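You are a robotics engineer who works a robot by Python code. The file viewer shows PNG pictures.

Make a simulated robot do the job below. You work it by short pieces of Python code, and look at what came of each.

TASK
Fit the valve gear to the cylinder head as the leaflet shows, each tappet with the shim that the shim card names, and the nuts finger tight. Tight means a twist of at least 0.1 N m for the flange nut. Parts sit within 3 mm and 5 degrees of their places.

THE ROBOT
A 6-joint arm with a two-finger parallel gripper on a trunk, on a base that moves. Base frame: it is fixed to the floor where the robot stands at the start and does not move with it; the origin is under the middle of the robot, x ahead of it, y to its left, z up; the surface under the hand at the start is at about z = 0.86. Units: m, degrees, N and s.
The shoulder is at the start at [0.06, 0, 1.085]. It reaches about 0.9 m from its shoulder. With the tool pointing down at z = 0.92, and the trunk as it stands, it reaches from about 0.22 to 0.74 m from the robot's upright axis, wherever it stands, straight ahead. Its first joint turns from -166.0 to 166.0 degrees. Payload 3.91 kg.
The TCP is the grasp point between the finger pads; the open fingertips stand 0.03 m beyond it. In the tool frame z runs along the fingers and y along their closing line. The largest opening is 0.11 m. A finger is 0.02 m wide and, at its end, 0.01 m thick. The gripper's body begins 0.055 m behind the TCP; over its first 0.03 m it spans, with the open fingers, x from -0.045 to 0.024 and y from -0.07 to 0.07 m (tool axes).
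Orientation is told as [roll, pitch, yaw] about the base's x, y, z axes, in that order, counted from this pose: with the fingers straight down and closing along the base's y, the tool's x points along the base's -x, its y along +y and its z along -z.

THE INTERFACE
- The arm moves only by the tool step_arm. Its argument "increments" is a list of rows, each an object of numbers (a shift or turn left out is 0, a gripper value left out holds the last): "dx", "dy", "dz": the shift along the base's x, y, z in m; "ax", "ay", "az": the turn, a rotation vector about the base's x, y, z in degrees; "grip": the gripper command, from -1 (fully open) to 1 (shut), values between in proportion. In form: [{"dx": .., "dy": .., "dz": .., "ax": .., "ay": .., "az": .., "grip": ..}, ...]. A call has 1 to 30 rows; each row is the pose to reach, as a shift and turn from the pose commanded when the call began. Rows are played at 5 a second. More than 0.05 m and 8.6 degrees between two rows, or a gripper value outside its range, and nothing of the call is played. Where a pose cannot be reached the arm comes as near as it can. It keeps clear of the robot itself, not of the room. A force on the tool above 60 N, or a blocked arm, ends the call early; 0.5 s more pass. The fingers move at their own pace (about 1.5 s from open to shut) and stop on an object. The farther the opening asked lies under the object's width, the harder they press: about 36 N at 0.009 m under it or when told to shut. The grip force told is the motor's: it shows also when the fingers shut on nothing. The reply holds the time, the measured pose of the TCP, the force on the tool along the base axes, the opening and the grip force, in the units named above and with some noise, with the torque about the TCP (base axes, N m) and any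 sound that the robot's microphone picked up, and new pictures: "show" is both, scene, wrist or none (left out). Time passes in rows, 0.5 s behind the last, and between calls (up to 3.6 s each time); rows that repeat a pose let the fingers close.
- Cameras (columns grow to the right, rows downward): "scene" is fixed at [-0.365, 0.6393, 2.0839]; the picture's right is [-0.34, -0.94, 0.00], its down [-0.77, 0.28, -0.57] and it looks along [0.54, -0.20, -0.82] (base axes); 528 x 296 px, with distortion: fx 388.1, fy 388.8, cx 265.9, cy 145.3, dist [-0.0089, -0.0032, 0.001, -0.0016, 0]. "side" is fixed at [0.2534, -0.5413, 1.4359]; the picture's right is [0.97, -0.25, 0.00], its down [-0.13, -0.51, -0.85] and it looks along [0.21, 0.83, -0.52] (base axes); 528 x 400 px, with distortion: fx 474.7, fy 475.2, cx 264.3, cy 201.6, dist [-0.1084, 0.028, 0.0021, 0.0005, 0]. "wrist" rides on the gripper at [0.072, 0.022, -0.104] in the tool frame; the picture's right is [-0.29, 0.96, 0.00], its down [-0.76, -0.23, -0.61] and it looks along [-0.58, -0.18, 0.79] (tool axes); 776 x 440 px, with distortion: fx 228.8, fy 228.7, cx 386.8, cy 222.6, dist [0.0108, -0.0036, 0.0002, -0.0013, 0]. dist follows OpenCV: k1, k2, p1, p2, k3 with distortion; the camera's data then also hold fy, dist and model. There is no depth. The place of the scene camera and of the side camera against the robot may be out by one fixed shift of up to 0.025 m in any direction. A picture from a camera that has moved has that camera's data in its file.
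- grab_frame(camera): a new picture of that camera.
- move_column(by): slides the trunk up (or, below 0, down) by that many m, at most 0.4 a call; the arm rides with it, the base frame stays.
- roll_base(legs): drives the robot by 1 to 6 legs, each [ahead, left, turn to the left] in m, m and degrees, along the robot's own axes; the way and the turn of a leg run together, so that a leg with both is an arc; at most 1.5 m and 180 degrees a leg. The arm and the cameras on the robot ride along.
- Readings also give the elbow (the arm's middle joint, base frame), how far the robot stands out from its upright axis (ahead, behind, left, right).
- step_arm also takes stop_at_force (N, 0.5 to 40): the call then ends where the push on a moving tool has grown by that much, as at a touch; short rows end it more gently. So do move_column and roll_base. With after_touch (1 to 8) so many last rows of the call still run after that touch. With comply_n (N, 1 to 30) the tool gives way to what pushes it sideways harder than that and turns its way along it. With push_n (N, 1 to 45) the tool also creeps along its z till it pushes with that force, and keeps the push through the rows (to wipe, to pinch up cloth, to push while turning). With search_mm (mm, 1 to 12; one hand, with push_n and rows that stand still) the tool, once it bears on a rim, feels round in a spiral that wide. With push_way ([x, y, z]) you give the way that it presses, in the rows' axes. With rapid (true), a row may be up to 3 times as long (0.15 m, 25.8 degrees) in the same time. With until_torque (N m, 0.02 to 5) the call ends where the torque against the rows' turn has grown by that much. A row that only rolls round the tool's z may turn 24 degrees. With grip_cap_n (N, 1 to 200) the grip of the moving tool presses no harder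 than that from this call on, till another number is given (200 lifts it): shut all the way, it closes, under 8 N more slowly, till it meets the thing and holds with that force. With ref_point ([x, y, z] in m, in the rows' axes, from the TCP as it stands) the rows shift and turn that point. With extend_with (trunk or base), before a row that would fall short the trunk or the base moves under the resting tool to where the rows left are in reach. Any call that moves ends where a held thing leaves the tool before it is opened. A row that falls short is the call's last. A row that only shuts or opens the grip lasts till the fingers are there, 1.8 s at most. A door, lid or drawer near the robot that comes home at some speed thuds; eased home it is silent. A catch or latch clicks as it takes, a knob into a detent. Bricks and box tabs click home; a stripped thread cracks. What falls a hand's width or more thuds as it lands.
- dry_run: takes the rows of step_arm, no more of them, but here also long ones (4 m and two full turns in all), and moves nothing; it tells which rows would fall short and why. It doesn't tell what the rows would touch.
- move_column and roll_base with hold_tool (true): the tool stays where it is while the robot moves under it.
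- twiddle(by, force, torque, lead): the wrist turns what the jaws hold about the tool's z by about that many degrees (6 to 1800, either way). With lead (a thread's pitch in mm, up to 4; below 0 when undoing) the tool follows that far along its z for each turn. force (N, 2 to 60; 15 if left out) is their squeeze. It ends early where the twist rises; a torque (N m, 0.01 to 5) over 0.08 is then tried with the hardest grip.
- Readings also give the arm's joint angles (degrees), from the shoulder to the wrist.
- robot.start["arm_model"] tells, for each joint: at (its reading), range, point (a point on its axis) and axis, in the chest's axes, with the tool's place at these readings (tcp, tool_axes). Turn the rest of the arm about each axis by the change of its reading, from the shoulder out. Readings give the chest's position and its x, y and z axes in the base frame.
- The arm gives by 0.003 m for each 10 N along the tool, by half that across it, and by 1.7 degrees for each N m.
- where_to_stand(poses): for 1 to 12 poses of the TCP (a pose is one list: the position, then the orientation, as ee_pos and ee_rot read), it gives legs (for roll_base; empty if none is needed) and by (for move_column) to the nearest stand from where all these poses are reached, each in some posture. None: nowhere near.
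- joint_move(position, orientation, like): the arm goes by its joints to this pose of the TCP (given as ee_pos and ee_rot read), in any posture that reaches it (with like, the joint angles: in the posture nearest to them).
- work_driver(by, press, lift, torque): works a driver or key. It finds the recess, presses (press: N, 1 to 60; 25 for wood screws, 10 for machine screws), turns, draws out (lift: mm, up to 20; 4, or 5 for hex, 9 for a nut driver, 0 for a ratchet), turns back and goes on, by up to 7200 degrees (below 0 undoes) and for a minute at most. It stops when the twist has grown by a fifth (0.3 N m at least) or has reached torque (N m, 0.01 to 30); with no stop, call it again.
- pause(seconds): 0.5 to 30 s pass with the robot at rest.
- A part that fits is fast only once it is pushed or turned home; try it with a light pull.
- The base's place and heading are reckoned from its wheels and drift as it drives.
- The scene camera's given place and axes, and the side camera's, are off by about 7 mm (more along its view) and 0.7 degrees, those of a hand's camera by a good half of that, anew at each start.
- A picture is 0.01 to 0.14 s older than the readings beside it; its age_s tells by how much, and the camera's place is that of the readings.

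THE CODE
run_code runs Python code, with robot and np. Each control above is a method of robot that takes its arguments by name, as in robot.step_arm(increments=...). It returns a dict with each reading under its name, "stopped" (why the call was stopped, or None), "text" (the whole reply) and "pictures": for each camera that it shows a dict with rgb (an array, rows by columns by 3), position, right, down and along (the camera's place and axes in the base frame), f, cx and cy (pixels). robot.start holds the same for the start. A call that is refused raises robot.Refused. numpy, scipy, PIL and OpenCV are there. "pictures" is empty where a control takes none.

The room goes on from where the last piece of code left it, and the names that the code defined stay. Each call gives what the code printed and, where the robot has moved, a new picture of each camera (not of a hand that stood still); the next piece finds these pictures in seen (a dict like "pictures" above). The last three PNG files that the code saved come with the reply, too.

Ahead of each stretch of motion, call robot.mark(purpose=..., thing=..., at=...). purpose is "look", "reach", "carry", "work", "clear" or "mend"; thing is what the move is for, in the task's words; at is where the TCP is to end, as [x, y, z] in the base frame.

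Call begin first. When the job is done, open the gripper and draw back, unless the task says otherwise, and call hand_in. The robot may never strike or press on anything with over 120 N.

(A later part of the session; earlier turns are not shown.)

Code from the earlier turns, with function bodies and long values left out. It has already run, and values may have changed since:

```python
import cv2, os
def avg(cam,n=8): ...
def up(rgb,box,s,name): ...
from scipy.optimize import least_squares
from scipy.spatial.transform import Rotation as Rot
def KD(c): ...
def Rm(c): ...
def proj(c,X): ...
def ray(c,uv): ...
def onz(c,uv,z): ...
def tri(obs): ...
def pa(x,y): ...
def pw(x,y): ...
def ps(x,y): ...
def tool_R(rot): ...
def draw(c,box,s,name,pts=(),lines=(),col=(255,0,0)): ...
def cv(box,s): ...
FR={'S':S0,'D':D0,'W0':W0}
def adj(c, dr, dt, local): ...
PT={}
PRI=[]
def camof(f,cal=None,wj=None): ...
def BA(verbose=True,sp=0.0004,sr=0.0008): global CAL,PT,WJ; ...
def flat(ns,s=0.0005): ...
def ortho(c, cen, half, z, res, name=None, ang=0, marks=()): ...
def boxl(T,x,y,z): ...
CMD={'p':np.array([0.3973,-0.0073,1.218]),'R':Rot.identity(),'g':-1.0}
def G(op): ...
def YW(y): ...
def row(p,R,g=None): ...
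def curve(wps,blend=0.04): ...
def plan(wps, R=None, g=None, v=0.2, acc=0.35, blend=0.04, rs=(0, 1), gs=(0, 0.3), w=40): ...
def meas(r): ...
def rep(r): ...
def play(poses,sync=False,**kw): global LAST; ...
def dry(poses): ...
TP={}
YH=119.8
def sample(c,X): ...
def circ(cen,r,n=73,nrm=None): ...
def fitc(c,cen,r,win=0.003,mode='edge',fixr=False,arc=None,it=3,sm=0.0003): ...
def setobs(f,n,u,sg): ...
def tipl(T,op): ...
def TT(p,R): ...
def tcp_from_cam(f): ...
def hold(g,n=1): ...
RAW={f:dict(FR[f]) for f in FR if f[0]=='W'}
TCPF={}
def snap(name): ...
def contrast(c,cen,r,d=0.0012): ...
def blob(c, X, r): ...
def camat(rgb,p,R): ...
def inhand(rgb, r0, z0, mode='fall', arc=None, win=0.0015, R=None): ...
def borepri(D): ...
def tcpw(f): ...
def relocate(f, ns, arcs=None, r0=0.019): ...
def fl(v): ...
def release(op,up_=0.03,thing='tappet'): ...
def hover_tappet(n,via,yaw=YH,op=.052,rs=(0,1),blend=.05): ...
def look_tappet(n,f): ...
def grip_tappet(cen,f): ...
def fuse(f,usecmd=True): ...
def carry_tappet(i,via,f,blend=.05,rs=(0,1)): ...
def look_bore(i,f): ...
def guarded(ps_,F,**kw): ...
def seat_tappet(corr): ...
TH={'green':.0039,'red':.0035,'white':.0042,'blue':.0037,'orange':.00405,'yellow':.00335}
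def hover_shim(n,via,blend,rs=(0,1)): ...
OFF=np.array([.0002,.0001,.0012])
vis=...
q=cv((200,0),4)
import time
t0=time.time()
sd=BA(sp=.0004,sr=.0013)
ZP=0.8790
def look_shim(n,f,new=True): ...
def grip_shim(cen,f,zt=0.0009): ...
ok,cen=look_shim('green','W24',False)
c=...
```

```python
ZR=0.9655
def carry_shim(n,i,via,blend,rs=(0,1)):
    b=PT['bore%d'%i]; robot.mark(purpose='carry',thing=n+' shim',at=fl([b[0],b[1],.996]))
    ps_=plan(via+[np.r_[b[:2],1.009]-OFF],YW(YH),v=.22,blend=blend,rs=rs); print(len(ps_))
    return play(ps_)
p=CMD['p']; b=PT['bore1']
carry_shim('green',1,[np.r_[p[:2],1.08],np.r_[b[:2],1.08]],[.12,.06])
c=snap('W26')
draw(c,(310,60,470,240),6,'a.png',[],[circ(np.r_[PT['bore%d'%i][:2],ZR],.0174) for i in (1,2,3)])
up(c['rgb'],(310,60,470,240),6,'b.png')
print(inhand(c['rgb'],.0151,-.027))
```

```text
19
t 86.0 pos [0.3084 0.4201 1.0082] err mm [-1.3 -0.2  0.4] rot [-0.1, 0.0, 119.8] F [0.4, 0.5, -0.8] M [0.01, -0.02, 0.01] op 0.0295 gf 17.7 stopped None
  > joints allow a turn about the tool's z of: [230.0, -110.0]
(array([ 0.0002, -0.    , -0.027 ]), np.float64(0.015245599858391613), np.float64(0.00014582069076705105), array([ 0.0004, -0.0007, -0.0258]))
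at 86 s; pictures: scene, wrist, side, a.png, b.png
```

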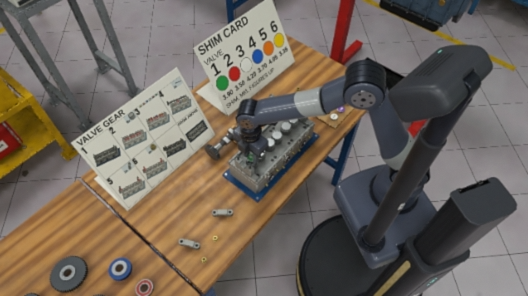

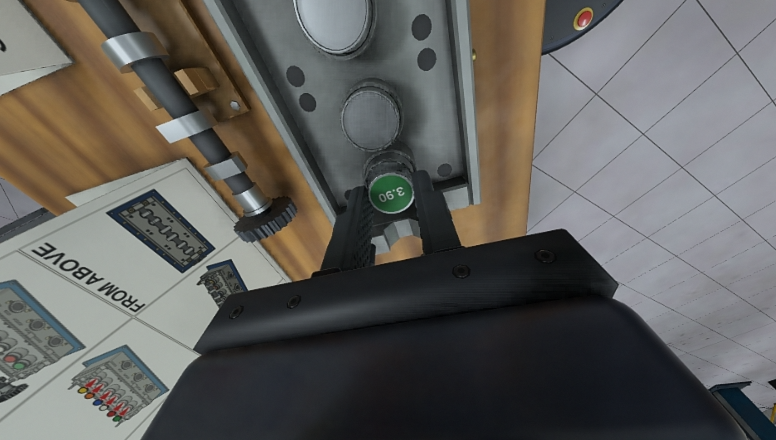

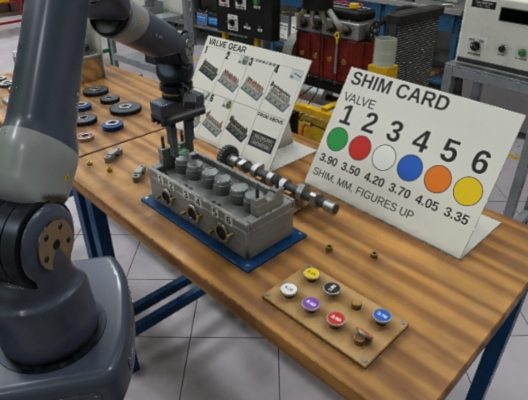

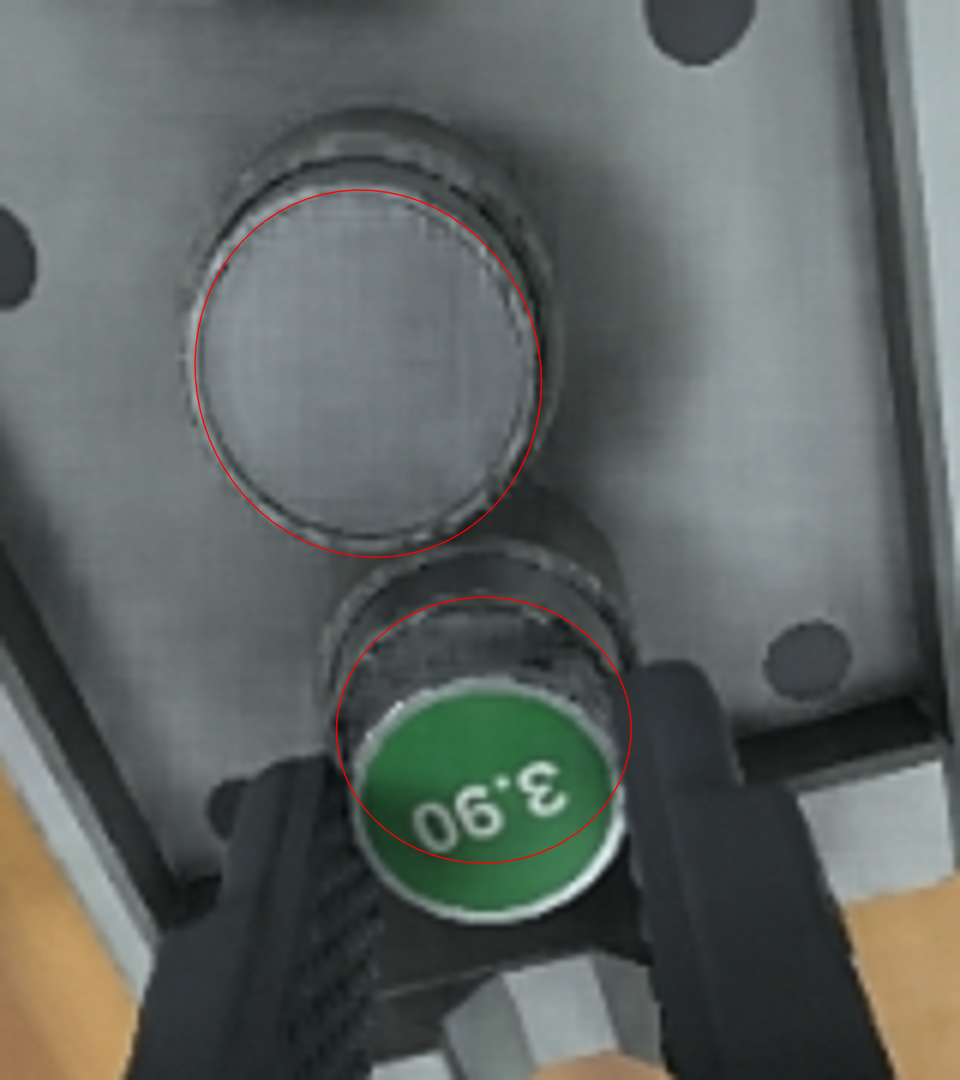

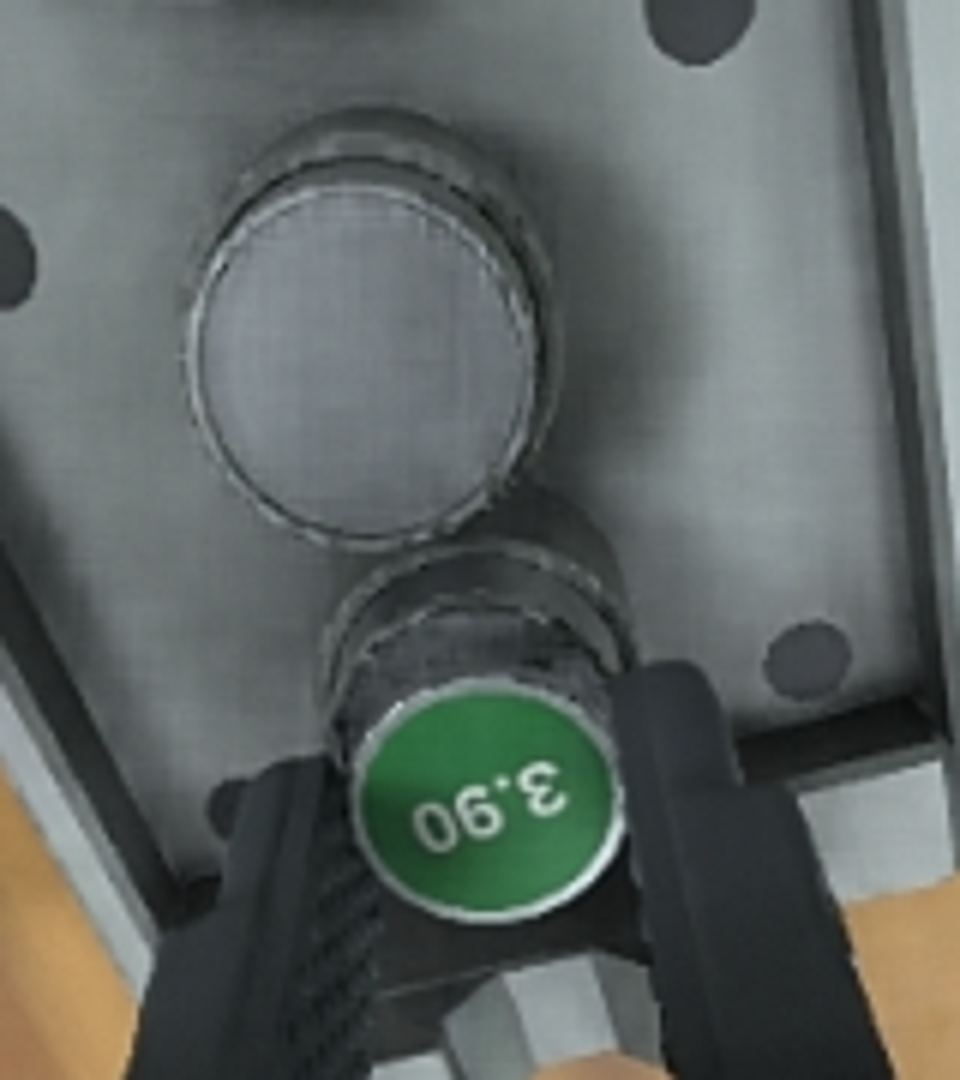

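```python
B=np.array([PT['bore%d'%i] for i in range(1,7)]); HC=B.mean(0); HU=B[5]-B[0]; HU[2]=0; HU/=np.linalg.norm(HU); HV=np.array([-HU[1],HU[0],0])
def H(u,v,z): return np.r_[(HC+u*HU+v*HV)[:2],z]
def toH(X): d=np.asarray(X)-HC; return np.array([d@HU,d@HV,X[2]])
print(HC,HU,HV,[toH(b)[0].round(4) for b in B])
q6=cv((300,0),5); q7=cv((290,0),5); q11=cv((290,0),4)
for a6,a7,a11 in ((q6(578,172),q7(659,153),q11(581,407)),(q6(599,289),q7(684,310),q11(595,499)),(q6(111,352),q7(42,392),q11(149,549)),(q6(152,452),q7(100,520),q11(184,627)),(q6(677,727),q7(771,852),None)):
    X,e=tri([(camof(f),u) for f,u in (('W6',a6),('W7',a7),('W11',a11)) if u is not None]); print(toH(X),e)
```

```text
[0.3675 0.3212 0.9566] [ 0.502  -0.8649  0.    ] [0.8649 0.502  0.    ] [np.float64(-0.1147), np.float64(-0.0737), np.float64(-0.0205), np.float64(0.0205), np.float64(0.0737), np.float64(0.1148)]
[-0.0388 -0.0423  0.9326] [array([ 0.3, -0.2]), array([-0.2,  0.1]), array([-0.1,  0.1])]
[-0.055  -0.0423  0.9324] [array([ 0.2, -0.1]), array([-0.2,  0. ]), array([-0.1,  0.1])]
[-0.039   0.0419  0.9331] [array([0.1, 0. ]), array([-0.2,  0.1]), array([ 0. , -0.1])]
[-0.0549  0.0415  0.9342] [array([-0.,  0.]), array([-0.1, -0. ]), array([ 0.1, -0. ])]
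[-0.1329 -0.0422  0.9333] [array([-0.1,  0. ]), array([ 0.1, -0. ])]
at 86 s; pictures: none, as the robot has not moved
```

```python
DOTS=[H(su*u,sv*.042-.0002,.933) for u in (.039,.055,.133) for su in(-1,1) for sv in(-1,1)]
def locate(f,verbose=True,extra=()):
    # hand position against the head from the dark plugs; returns corrected camera and TCP
    c=camat(FR[f]['rgb'],*TCPF[f]); ob=[]
    for X in DOTS:
        uv=proj(c,X)
        if not(15<uv[0]<760 and 15<uv[1]<225) or (X-c['position'])@c['along']<0.02: continue
        cen,r_,e=fitc(c,X,.0055,win=.002,mode='rise')
        I=sample(c,circ(cen,r_*.5)).mean(1); O=sample(c,circ(cen,r_+.0012)).mean(1)
        if e<.00013 and abs(r_-.0056)<.0005 and np.percentile(O-I,10)>12 and I.std()<6: ob.append((X,proj(c,cen),r_))
    ob+=list(extra)
    def cam(x): return adj(c,Rm(c)@x[3:],x[:3],False)
    def res(x): return np.r_[np.concatenate([(proj(cam(x),o[0])-o[1])/.15 for o in ob]+[np.zeros(0)]),x[:3]/[.0007,.0007,.0005],x[3:]/.0015]
    s=least_squares(res,np.zeros(6),x_scale=.001); c2=cam(s.x)
    T=c2['position']+Rot.from_rotvec(s.x[3:]).apply(TCPF[f][0]-c['position'])
    if verbose: print('dots',len(ob),'tcp-cmd',((T-TP[f][0])*1e3).round(2),'rot',np.degrees(s.x[3:]).round(2),'rms',np.sqrt(np.mean(s.fun[:-6]**2))*.15 if ob else None)
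    return c2,T
for f in ('W7','W8','W11','W14','W17','W20','W26'): print(f,end=' '); c,T=locate(f)
for i,arc in ((2,None),(3,[(40,200)])):
    b=np.r_[PT['bore%d'%i][:2],ZR]
    cen,r_,e=fitc(c,b,.0167,win=.0012,mode='ridge',arc=arc,sm=.0002); print(i,'rim ridge',(cen-b)*1e3,r_,e)
b=np.r_[PT['bore1'][:2],ZR]
cen,r_,e=fitc(c,b,.0167,win=.0012,mode='ridge',arc=[(-150,0)],fixr=True,sm=.0002); print('1',(cen-b)*1e3,r_,e)
sh,r_,e=fitc(c,T+[0,0,-.027],.0152,win=.001,mode='fall'); print('shim',(sh-T)*1e3,r_,e,(sh-b)*1e3)
sh2,r_,e=fitc(c,T+[0,0,-.027],.0135,win=.001,mode=[1,0,1.]); print('shim label',(sh2-T)*1e3,r_,e,(sh2-b)*1e3)
draw(c,(330,70,440,230),7,'a.png',[],[circ(cen,.0167),circ(sh,.0152)])
# recess size on a tappet seen on the bench
c4=camof('W18'); t=np.r_[PT['tD'][:2],.882]; cen4,_,_=fitc(c4,t,.0174,mode=[1,0,-1.])
rr=np.arange(.013,.019,.00025)
for a0,a1 in((80,130),(-100,-50),(0,30),(180,210)):
    tt=np.radians(np.arange(a0,a1,2.)); print(a0,np.array([sample(c4,cen4+r*np.c_[np.cos(tt),np.sin(tt),0*tt]).mean() for r in rr]).round(0))
print(rr*1e3)
```

```text
W7 dots 4 tcp-cmd [-0.07 -0.19  0.53] rot [-0.01  0.02 -0.  ] rms 0.02924333843977336
W8 dots 4 tcp-cmd [ 0.8  -1.29 -0.46] rot [-0.04 -0.01 -0.06] rms 0.04522444819637576
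W11 dots 4 tcp-cmd [0.76 0.35 0.84] rot [-0.01  0.01 -0.06] rms 0.03947673545505258
W14 dots 5 tcp-cmd [-0.24  0.44  0.87] rot [ 0.01  0.01 -0.03] rms 0.03151773710028253
W17 dots 4 tcp-cmd [0.07 0.24 0.1 ] rot [-0.02  0.03 -0.03] rms 0.06455195643710801
W20 dots 2 tcp-cmd [-0.66  0.3   0.74] rot [0.   0.02 0.03] rms 0.048485229258360935
W26 dots 4 tcp-cmd [-0.95  0.25  0.25] rot [ 0.    0.05 -0.06] rms 0.05876257171422585
2 rim ridge [ 0.1331 -0.3748  0.    ] 0.016807963218941745 8.894999571706435e-05
3 rim ridge [ 0.1802 -0.3342  0.    ] 0.016746337094079876 4.159739294726795e-05
1 [0.7508 0.6534 0.    ] 0.0167 0.00019033465794934465
shim [  0.1749  -0.0482 -27.    ] 0.015247624952728779 0.0001535301626075635 [-0.9757  0.1044 15.5537]
shim label [  0.188   -0.0122 -27.    ] 0.013681103671069679 5.151552767981466e-05 [-0.9626  0.1404 15.5537]
80 [149. 148. 147. 147. 147. 146. 144. 136. 119.  98.  78.  70.  74.  87. 105. 123. 135. 141. 138. 132. 126. 122. 120. 119.]
-100 [171. 171. 171. 171. 171. 171. 171. 171. 171. 169. 166. 160. 156. 157. 160. 156. 134. 107.  84.  72.  64.  61.  60.  59.]
0 [126. 126. 125. 125. 126. 126. 126. 125. 124. 118. 104.  91.  87.  97. 110. 114. 110. 103.  97.  95.  93.  94.  95.  96.]
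180 [185. 185. 184. 183. 182. 181. 180. 180. 179. 171. 159. 147. 141. 143. 153. 160. 157. 139. 115.  92.  83.  81.  81.  82.]
[13.   13.25 13.5  13.75 14.   14.25 14.5  14.75 15.   15.25 15.5  15.75 16.   16.25 16.5  16.75 17.   17.25 17.5  17.75 18.   18.25 18.5  18.75]
at 86 s; pictures: a.png
```

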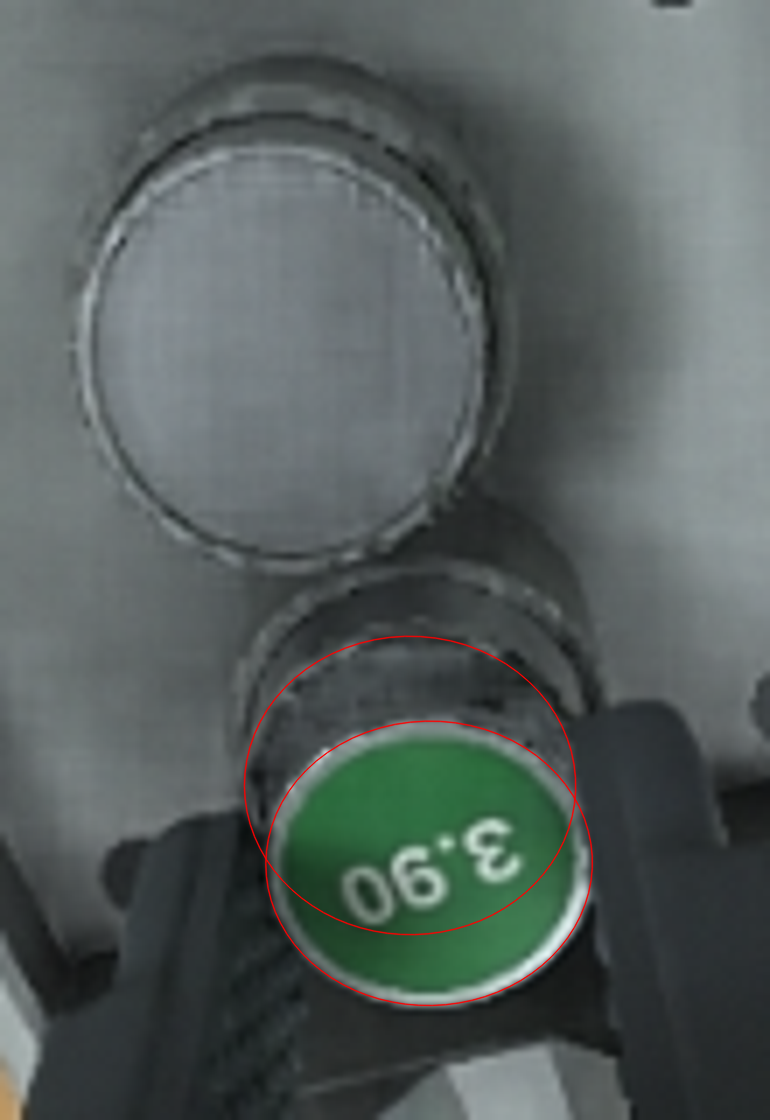

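```python
p=CMD['p']+[.0011,0,0]
ps_=plan([np.r_[p[:2],p[2]-.004],np.r_[p[:2],.9985-OFF[2]]],v=.025,acc=.1,blend=.001)
ps_+=[(np.r_[p[:2],z-OFF[2]],CMD['R'],None) for z in np.arange(.9975,.9929,-.001)]
r=guarded(ps_,3)
snap('W27'); c,T=locate('W27'); print(T)
sh2,r_,e=fitc(c,T+[0,0,-.027],.01368,win=.001,mode=[1,0,1.]); print('shim label',(sh2-T)*1e3,r_,e,(sh2-np.r_[PT['bore1'][:2],ZR])*1e3)
up(c['rgb'],(330,90,450,240),7,'a.png')
```

```text
t 87.5 pos [0.3101 0.421  0.9996] err mm [-0.7  0.7  7.3] rot [-0.1, 0.0, 119.8] F [0.0, 0.0, -0.3] M [0.0, 0.0, 0.02] op 0.0295 gf 17.5 stopped stopped in row 5: the force on the tool changed by as much as was asked; the commanded pose now lies on the row's line, as far along as the tool got
  > joints allow a turn about the tool's z of: [230.0, -110.0]
  > stopped in row 5: the force on the tool changed by as much as was asked; the commanded pose now lies on the row's line, as far along as the tool got
cmd now [0.3108 0.4203 0.9984]
dots 4 tcp-cmd [-0.49  0.69  0.57] rot [ 0.01  0.03 -0.05] rms 0.03894781534342193
[0.3103 0.421  0.999 ]
shim label [  0.1853  -0.019  -27.    ] 0.013679337615895872 5.1700162868027167e-05 [0.5984 0.5722 6.4777]
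at 88 s; pictures: scene, wrist, side, a.png
```

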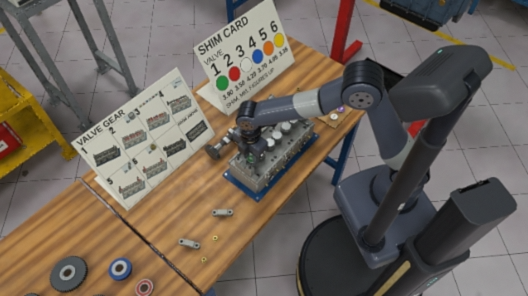

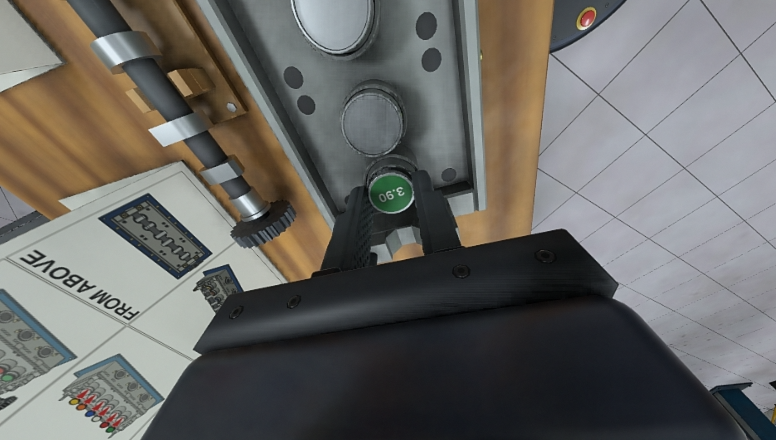

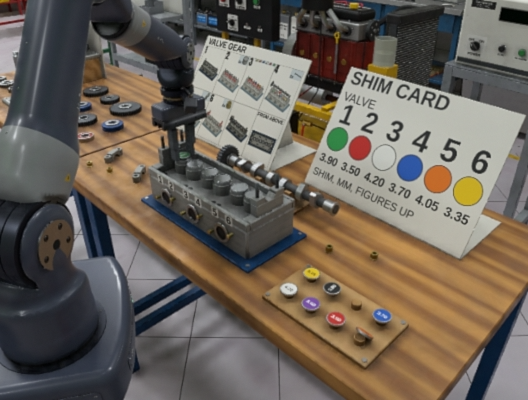

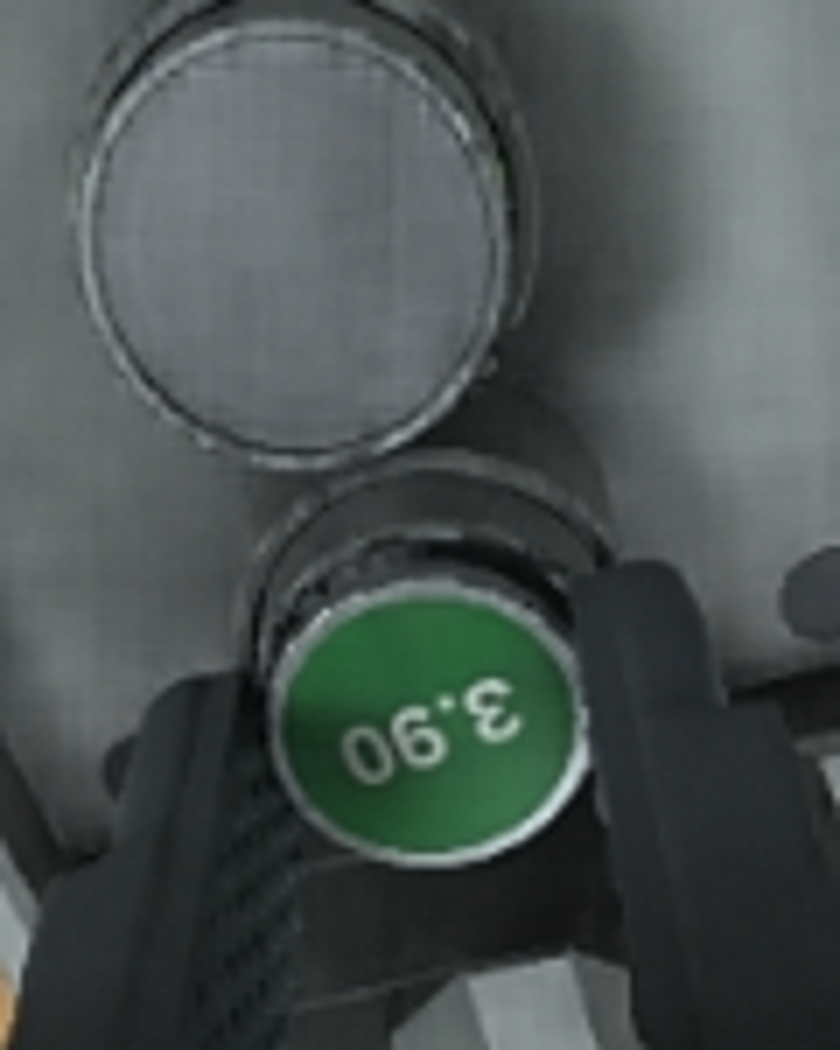

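```python
b=np.r_[PT['bore1'][:2],ZR]
cen,r_,e=fitc(c,b,.0167,win=.0012,mode='ridge',arc=[(-170,-20)],fixr=True,sm=.0002); print('1',(cen-b)*1e3,r_,e)
for f,i in (('W11',1),('W14',2),('W17',3),('W20',4),('W23',5)):
    cc,_=locate(f,False); b=np.r_[PT['bore%d'%i][:2],ZR]
    cen_,r_,e=fitc(cc,b,.0174,win=.002,mode='fall',fixr=True,arc=[(150,290)] if i%2 else [(-130,-10)]); d=cen_-cc['position']; t=np.linalg.lstsq(d[:2,None],b[:2]-cc['position'][:2],rcond=None)[0][0]
    print(f,i,(cen_-b)*1e3,e,'z if centred',(cc['position']+t*d)[2])
FR['Dn2']=robot.grab_frame(camera='side')['pictures']['side']
draw(camof('Dn2'),(160,135,260,210),12,'a.png',[],[circ(np.r_[PT['bore%d'%i][:2],ZR],.0174) for i in range(2,7)]+tipl(TT(T,CMD['R']),.0295))
print(r['text'] if False else LAST['text'])
```

```text
1 [0.5901 0.2991 0.    ] 0.0167 0.00018838680444725037
W11 1 [-0.0833  0.9598  0.    ] 0.0001157999953724446 z if centred 0.9666800511442292
W14 2 [-0.127   0.4481  0.    ] 0.00010172554288741808 z if centred 0.9660375396267191
W17 3 [0.0274 0.2157 0.    ] 0.00014305922862874648 z if centred 0.965746003628313
W20 4 [-0.3726  0.5764  0.    ] 0.0001255178087486869 z if centred 0.9662737071104176
W23 5 [-0.2508  0.7317  0.    ] 0.00010594812728399391 z if centred 0.9664851345739449
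time_s: 87.5
ee_pos: [0.3101, 0.421, 0.9996]
ee_rot: [-0.1, 0.0, 119.8]
ft_force: [0.0, 0.0, -0.3]
moment: [0.0, 0.0, 0.02]
opening: 0.0295
grasp_force: 17.5
joint angles: [-59.2, 38.7, 0.0, 78.9, 0.0, 62.2, -60.6]
elbow: [0.1662, 0.1744, 1.3876]
joints allow a turn about the tool's z of: [230.0, -110.0]
trunk travel left (down, up): [-0.525, 0.065]
robot x, y, heading: [-0.0021, 0.0, 0.1]
stands out: [0.371, 0.296, 0.476, 0.296]
chest position: [0.0008, 0.0007, 1.0842]
chest axes: [[1.0, 0.0, -0.0003], [0.0, 1.0, -0.0015], [0.0003, 0.0015, 1.0]]
stopped in row 5: the force on the tool changed by as much as was asked; the commanded pose now lies on the row's line, as far along as the tool got
at 88 s; pictures: a.png
```

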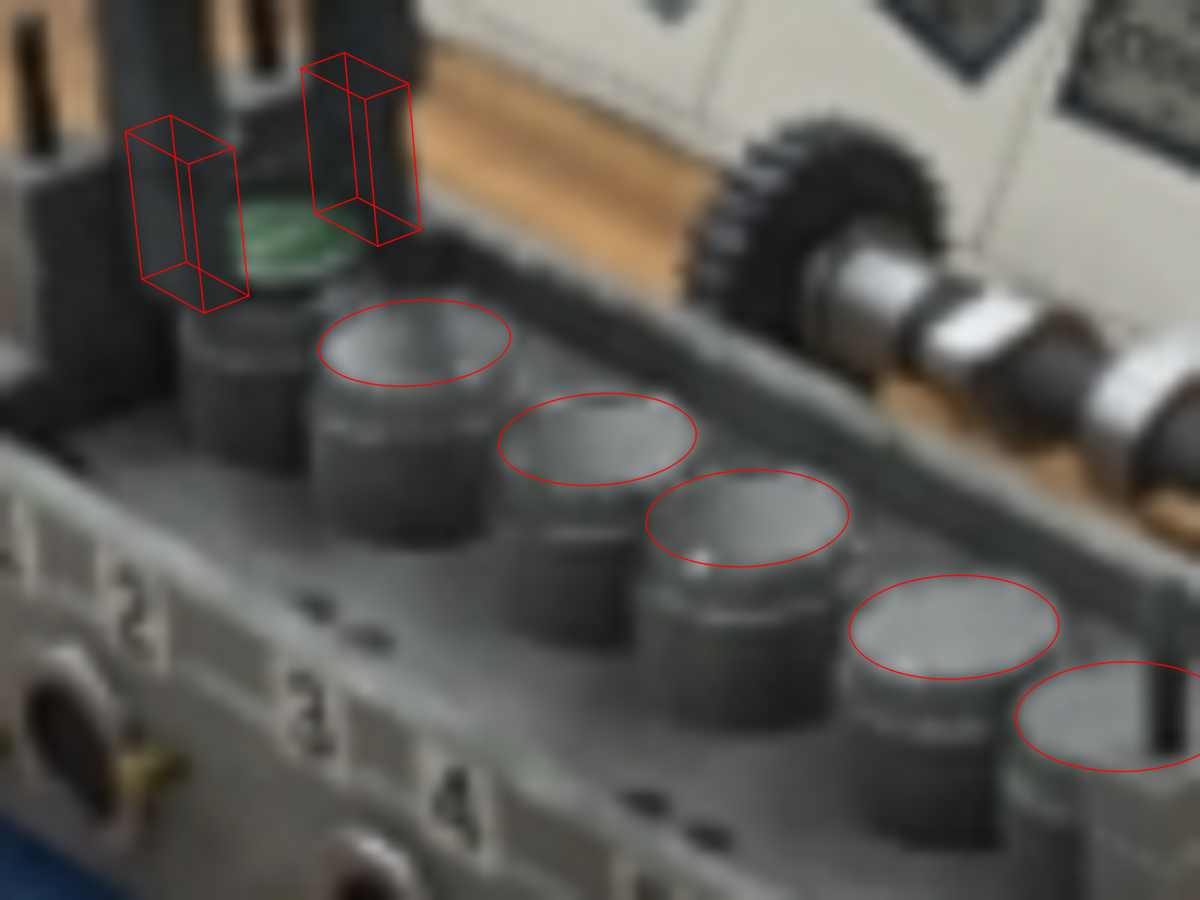

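```python
ZR=0.9662
p=CMD['p']+[-.0002,-.0003,0]
ps_=[(p-[0,0,d],CMD['R'],None) for d in (.001,.002,.003,.003,.003,.003)]
r=play(ps_)
snap('W28'); c,T=locate('W28'); print(T)
sh2,r_,e=fitc(c,T+[0,0,-.027],.01368,win=.001,mode=[1,0,1.]); print('shim label',(sh2-T)*1e3,r_,e,(sh2-np.r_[PT['bore1'][:2],ZR])*1e3)
up(c['rgb'],(330,90,450,240),7,'a.png')
```

```text
t 88.8 pos [0.3097 0.4208 0.9998] err mm [-0.9  0.8  4.4] rot [-0.2, 0.0, 119.8] F [-0.3, -0.8, 6.4] M [-0.06, 0.02, -0.01] op 0.0295 gf 18.5 stopped None
  > mean force: [0.06, -0.4, 6.43]
  > joints allow a turn about the tool's z of: [230.0, -110.0]
dots 4 tcp-cmd [-0.64  0.28  3.13] rot [ 0.03  0.01 -0.08] rms 0.06809539233177508
[0.31   0.4203 0.9985]
shim label [  0.2248   0.0045 -27.    ] 0.01368915460259102 5.3306297099281945e-05 [ 0.2861 -0.1118  5.3341]
at 89 s; pictures: scene, wrist, side, a.png
```

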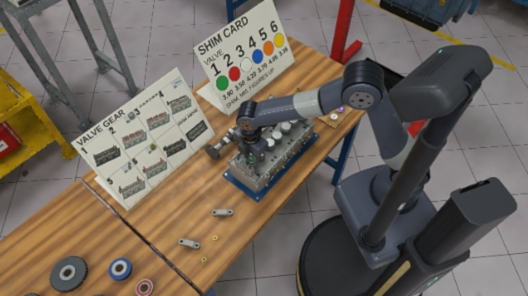

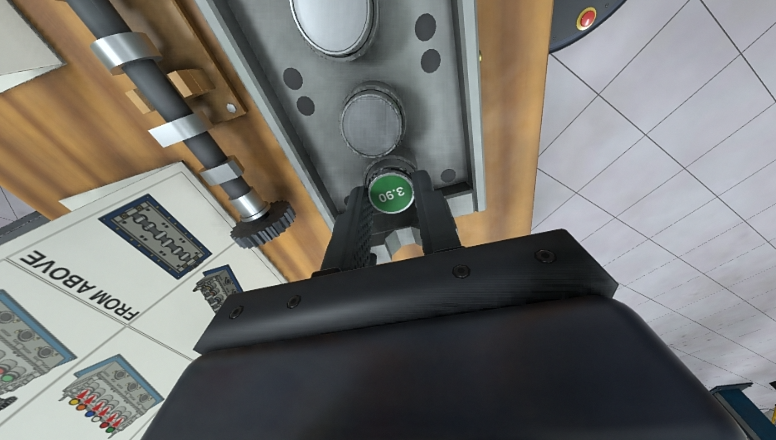

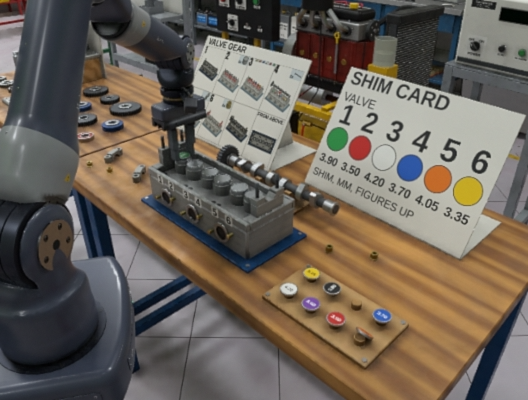

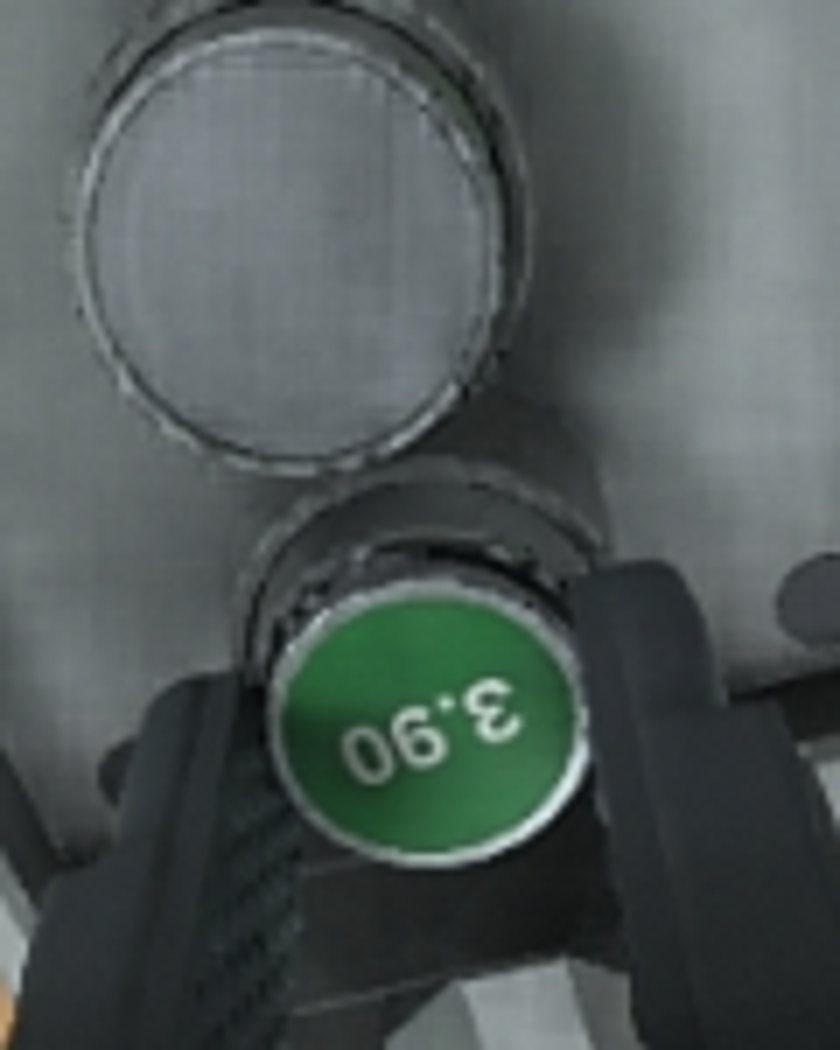

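```python
p=CMD['p']+[0,0,.0021]
robot.mark(purpose='clear',thing='green shim',at=fl(p))
r=play([(p,CMD['R'],None),(p,CMD['R'],G(.033)),(p,CMD['R'],G(.040))])
snap('W29'); c,T=locate('W29'); print(T)
b=np.r_[PT['bore1'][:2],ZR-.0015+.0039]
sh2,r_,e=fitc(c,b,.01368,win=.002,mode=[1,0,1.]); print('shim label',r_,e,(sh2-b)*1e3)
draw(c,(330,110,450,240),8,'a.png',[],[circ(sh2,r_)]); up(c['rgb'],(330,110,450,240),8,'b.png')
```

```text
t 89.7 pos [0.3111 0.4204 0.9992] err mm [0.5 0.4 1.7] rot [0.0, 0.1, 119.8] F [-0.9, -0.4, -0.5] M [0.0, 0.02, 0.01] op 0.0402 gf 0.1 stopped None
  > mean force: [0.08, 0.04, 0.86]
  > joints allow a turn about the tool's z of: [230.0, -110.0]
dots 4 tcp-cmd [-0.43  0.37  0.63] rot [-0.    0.04 -0.06] rms 0.04999450106265782
[0.3102 0.4204 0.9981]
shim label 0.01368809099067912 8.91508600190404e-05 [ 0.0238 -0.2097  0.    ]
at 90 s; pictures: scene, wrist, side, a.png, b.png
```

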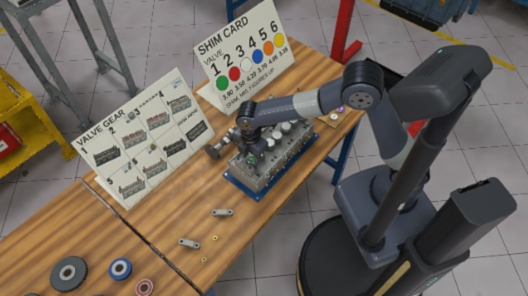

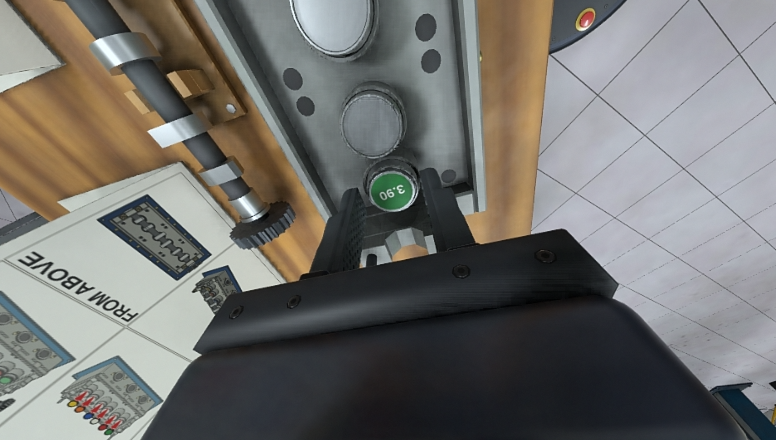

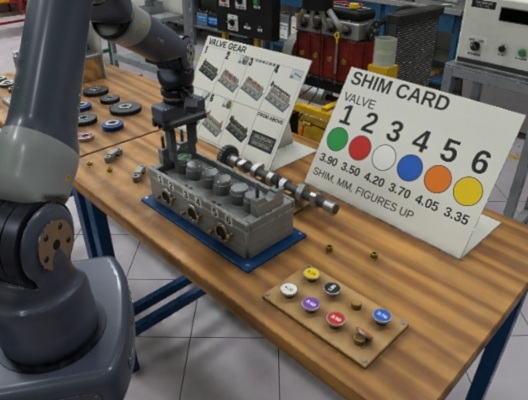

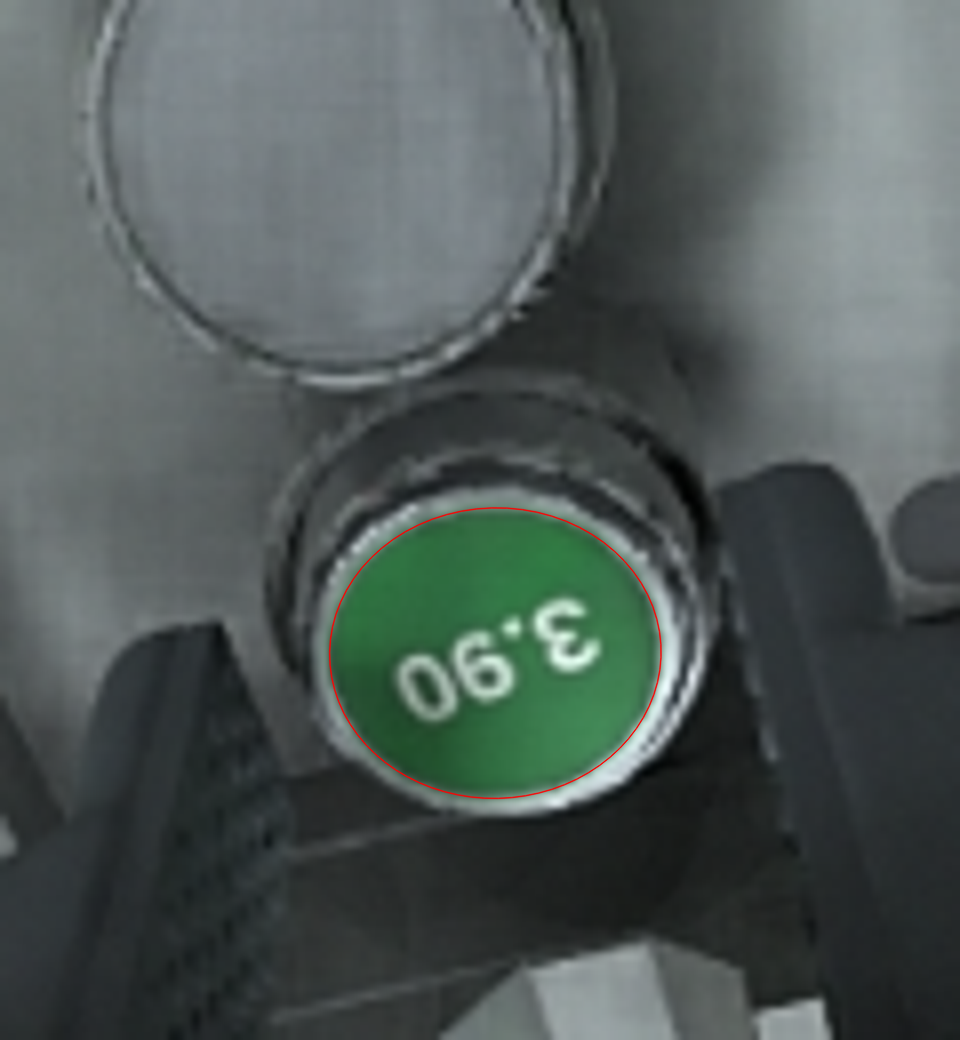

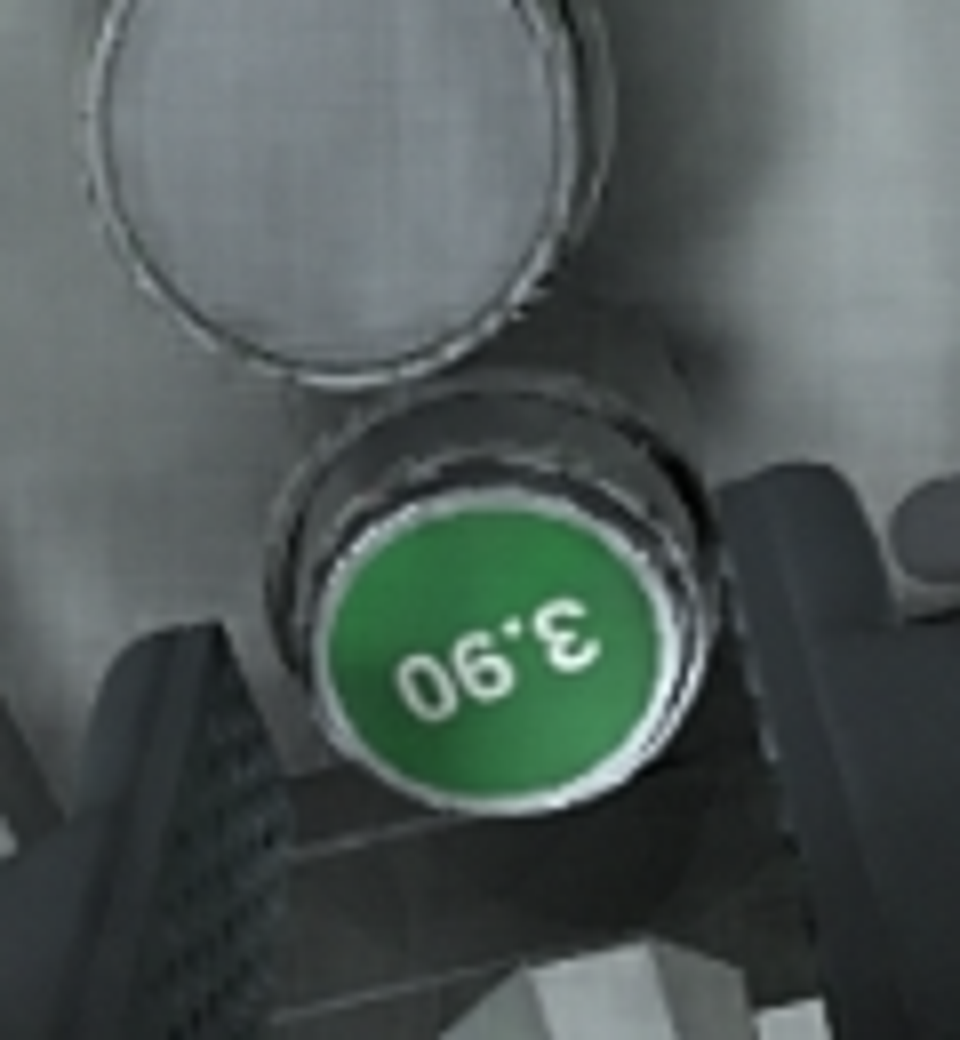

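```python
def fetch_shim(n,i,f1,f2):
    p=CMD['p']; t=PT[n]
    hover_shim(n,[np.r_[p[:2],1.075],np.r_[t[:2],1.075]],[.03 if i==6 else .05,.12])
    ok,cen=look_shim(n,f1); print(ok); os.replace('a.png','c.png')
    if not ok: return False
    r=grip_shim(cen,f1,zt=.0018)
    if not(.028<r['opening']<.032 and r['grasp_force']>8): return False
    p=CMD['p']; b=PT['bore%d'%i]
    carry_shim(n,i,[np.r_[p[:2],1.08],np.r_[b[:2],1.08]],[.12,.035 if i==6 else .06]); snap(f2); return True
def aim_shim(n,i,f):
    c,T=locate(f); z=-.03-.0018+TH[n]; b=np.r_[PT['bore%d'%i][:2],ZR]
    sh,r_,e=fitc(c,T+[0,0,z],.0152,win=.0012,mode='fall'); print('shim',((sh-T)*1e3).round(2),r_,e)
    sh2,r2,e2=fitc(c,T+[0,0,z],.01368,win=.0009,mode=[0,0,1.] if n in('red','yellow','orange') else [1,0,0.]); print('label',((sh2-T)*1e3).round(2),r2,e2)
    if n!='white' and e2<e: sh=sh2
    cen,r_,e=fitc(c,b,.0167,win=.0012,mode='ridge',arc=[(-160,0)],fixr=True,sm=.0002); print('tappet arc',((cen-b)*1e3).round(2),e)
    tg=b.copy()
    if i in TAPC: print('tappet seen before',((TAPC[i]-b)*1e3).round(2)); tg=TAPC[i]
    if i<6:
        b2=np.r_[PT['bore%d'%(i+1)][:2],ZR]; c2,r_,e=fitc(c,b2,.0167,win=.0012,mode='ridge',sm=.0002); print('next',((c2-b2)*1e3).round(2),r_,e)
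        if e<.00016 and np.linalg.norm(c2-b2)<.001: TAPC[i+1]=c2
    corr=(tg-sh)[:2]; print('corr',corr*1e3)
    draw(c,(320,70,460,270),5,'a.png',[],[circ(tg,.0167),circ(sh,.0152)]); return corr,T
TAPC={2:np.r_[PT['bore2'][:2]+[.0001,-.0004],ZR]}
if fetch_shim('red',2,'W30','W31'): corr,T=aim_shim('red',2,'W31')
```

```text
19
t 94.1 pos [ 0.495  -0.0521  0.9257] err mm [ 0.6 -0.3  1.9] rot [0.0, 0.1, 119.8] F [-0.2, 0.8, -0.6] M [0.02, 0.0, 0.0] op 0.0433 gf 0.1 stopped None
  > joints allow a turn about the tool's z of: [300.0, -40.0]
red d [ 0.1988  0.4956 -0.0066] r 0.015228586025942539 e 0.00010147180733305339 ct 153.28179893332495 from tcp [  0.1213   0.8271 -42.5281]
True
t 95.8 pos [ 0.4941 -0.0499  0.9108] err mm [-0.4  1.1  1.2] rot [0.0, 0.1, 119.8] F [-0.3, 0.4, 0.3] M [0.01, -0.02, 0.0] op 0.0297 gf 16.7 stopped None
  > mean force: [0.15, 0.04, -0.19]
  > joints allow a turn about the tool's z of: [300.0, -40.0]
18
t 99.8 pos [0.3299 0.3858 1.008 ] err mm [-0.4  0.9  0.2] rot [0.0, 0.1, 119.8] F [0.1, 0.2, -0.9] M [-0.01, 0.0, 0.04] op 0.0297 gf 16.8 stopped None
  > joints allow a turn about the tool's z of: [230.0, -100.0]
dots 4 tcp-cmd [-0.77  1.14  0.07] rot [ 0.    0.05 -0.04] rms 0.0665056094796486
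shim [ -0.26   1.14 -28.3 ] 0.015337866869665817 0.00013869591304164797
label [ -0.38   1.16 -28.3 ] 0.013778855103193108 5.512547451362502e-05
tappet arc [ 0.11 -1.15  0.  ] 0.0001992073312518633
tappet seen before [ 0.1 -0.4  0. ]
next [ 0.06 -0.51  0.  ] 0.01667809196855947 5.124063444473894e-05
corr [ 1.4529 -2.6069]
at 100 s; pictures: scene, wrist, side, c.png, a.png
```

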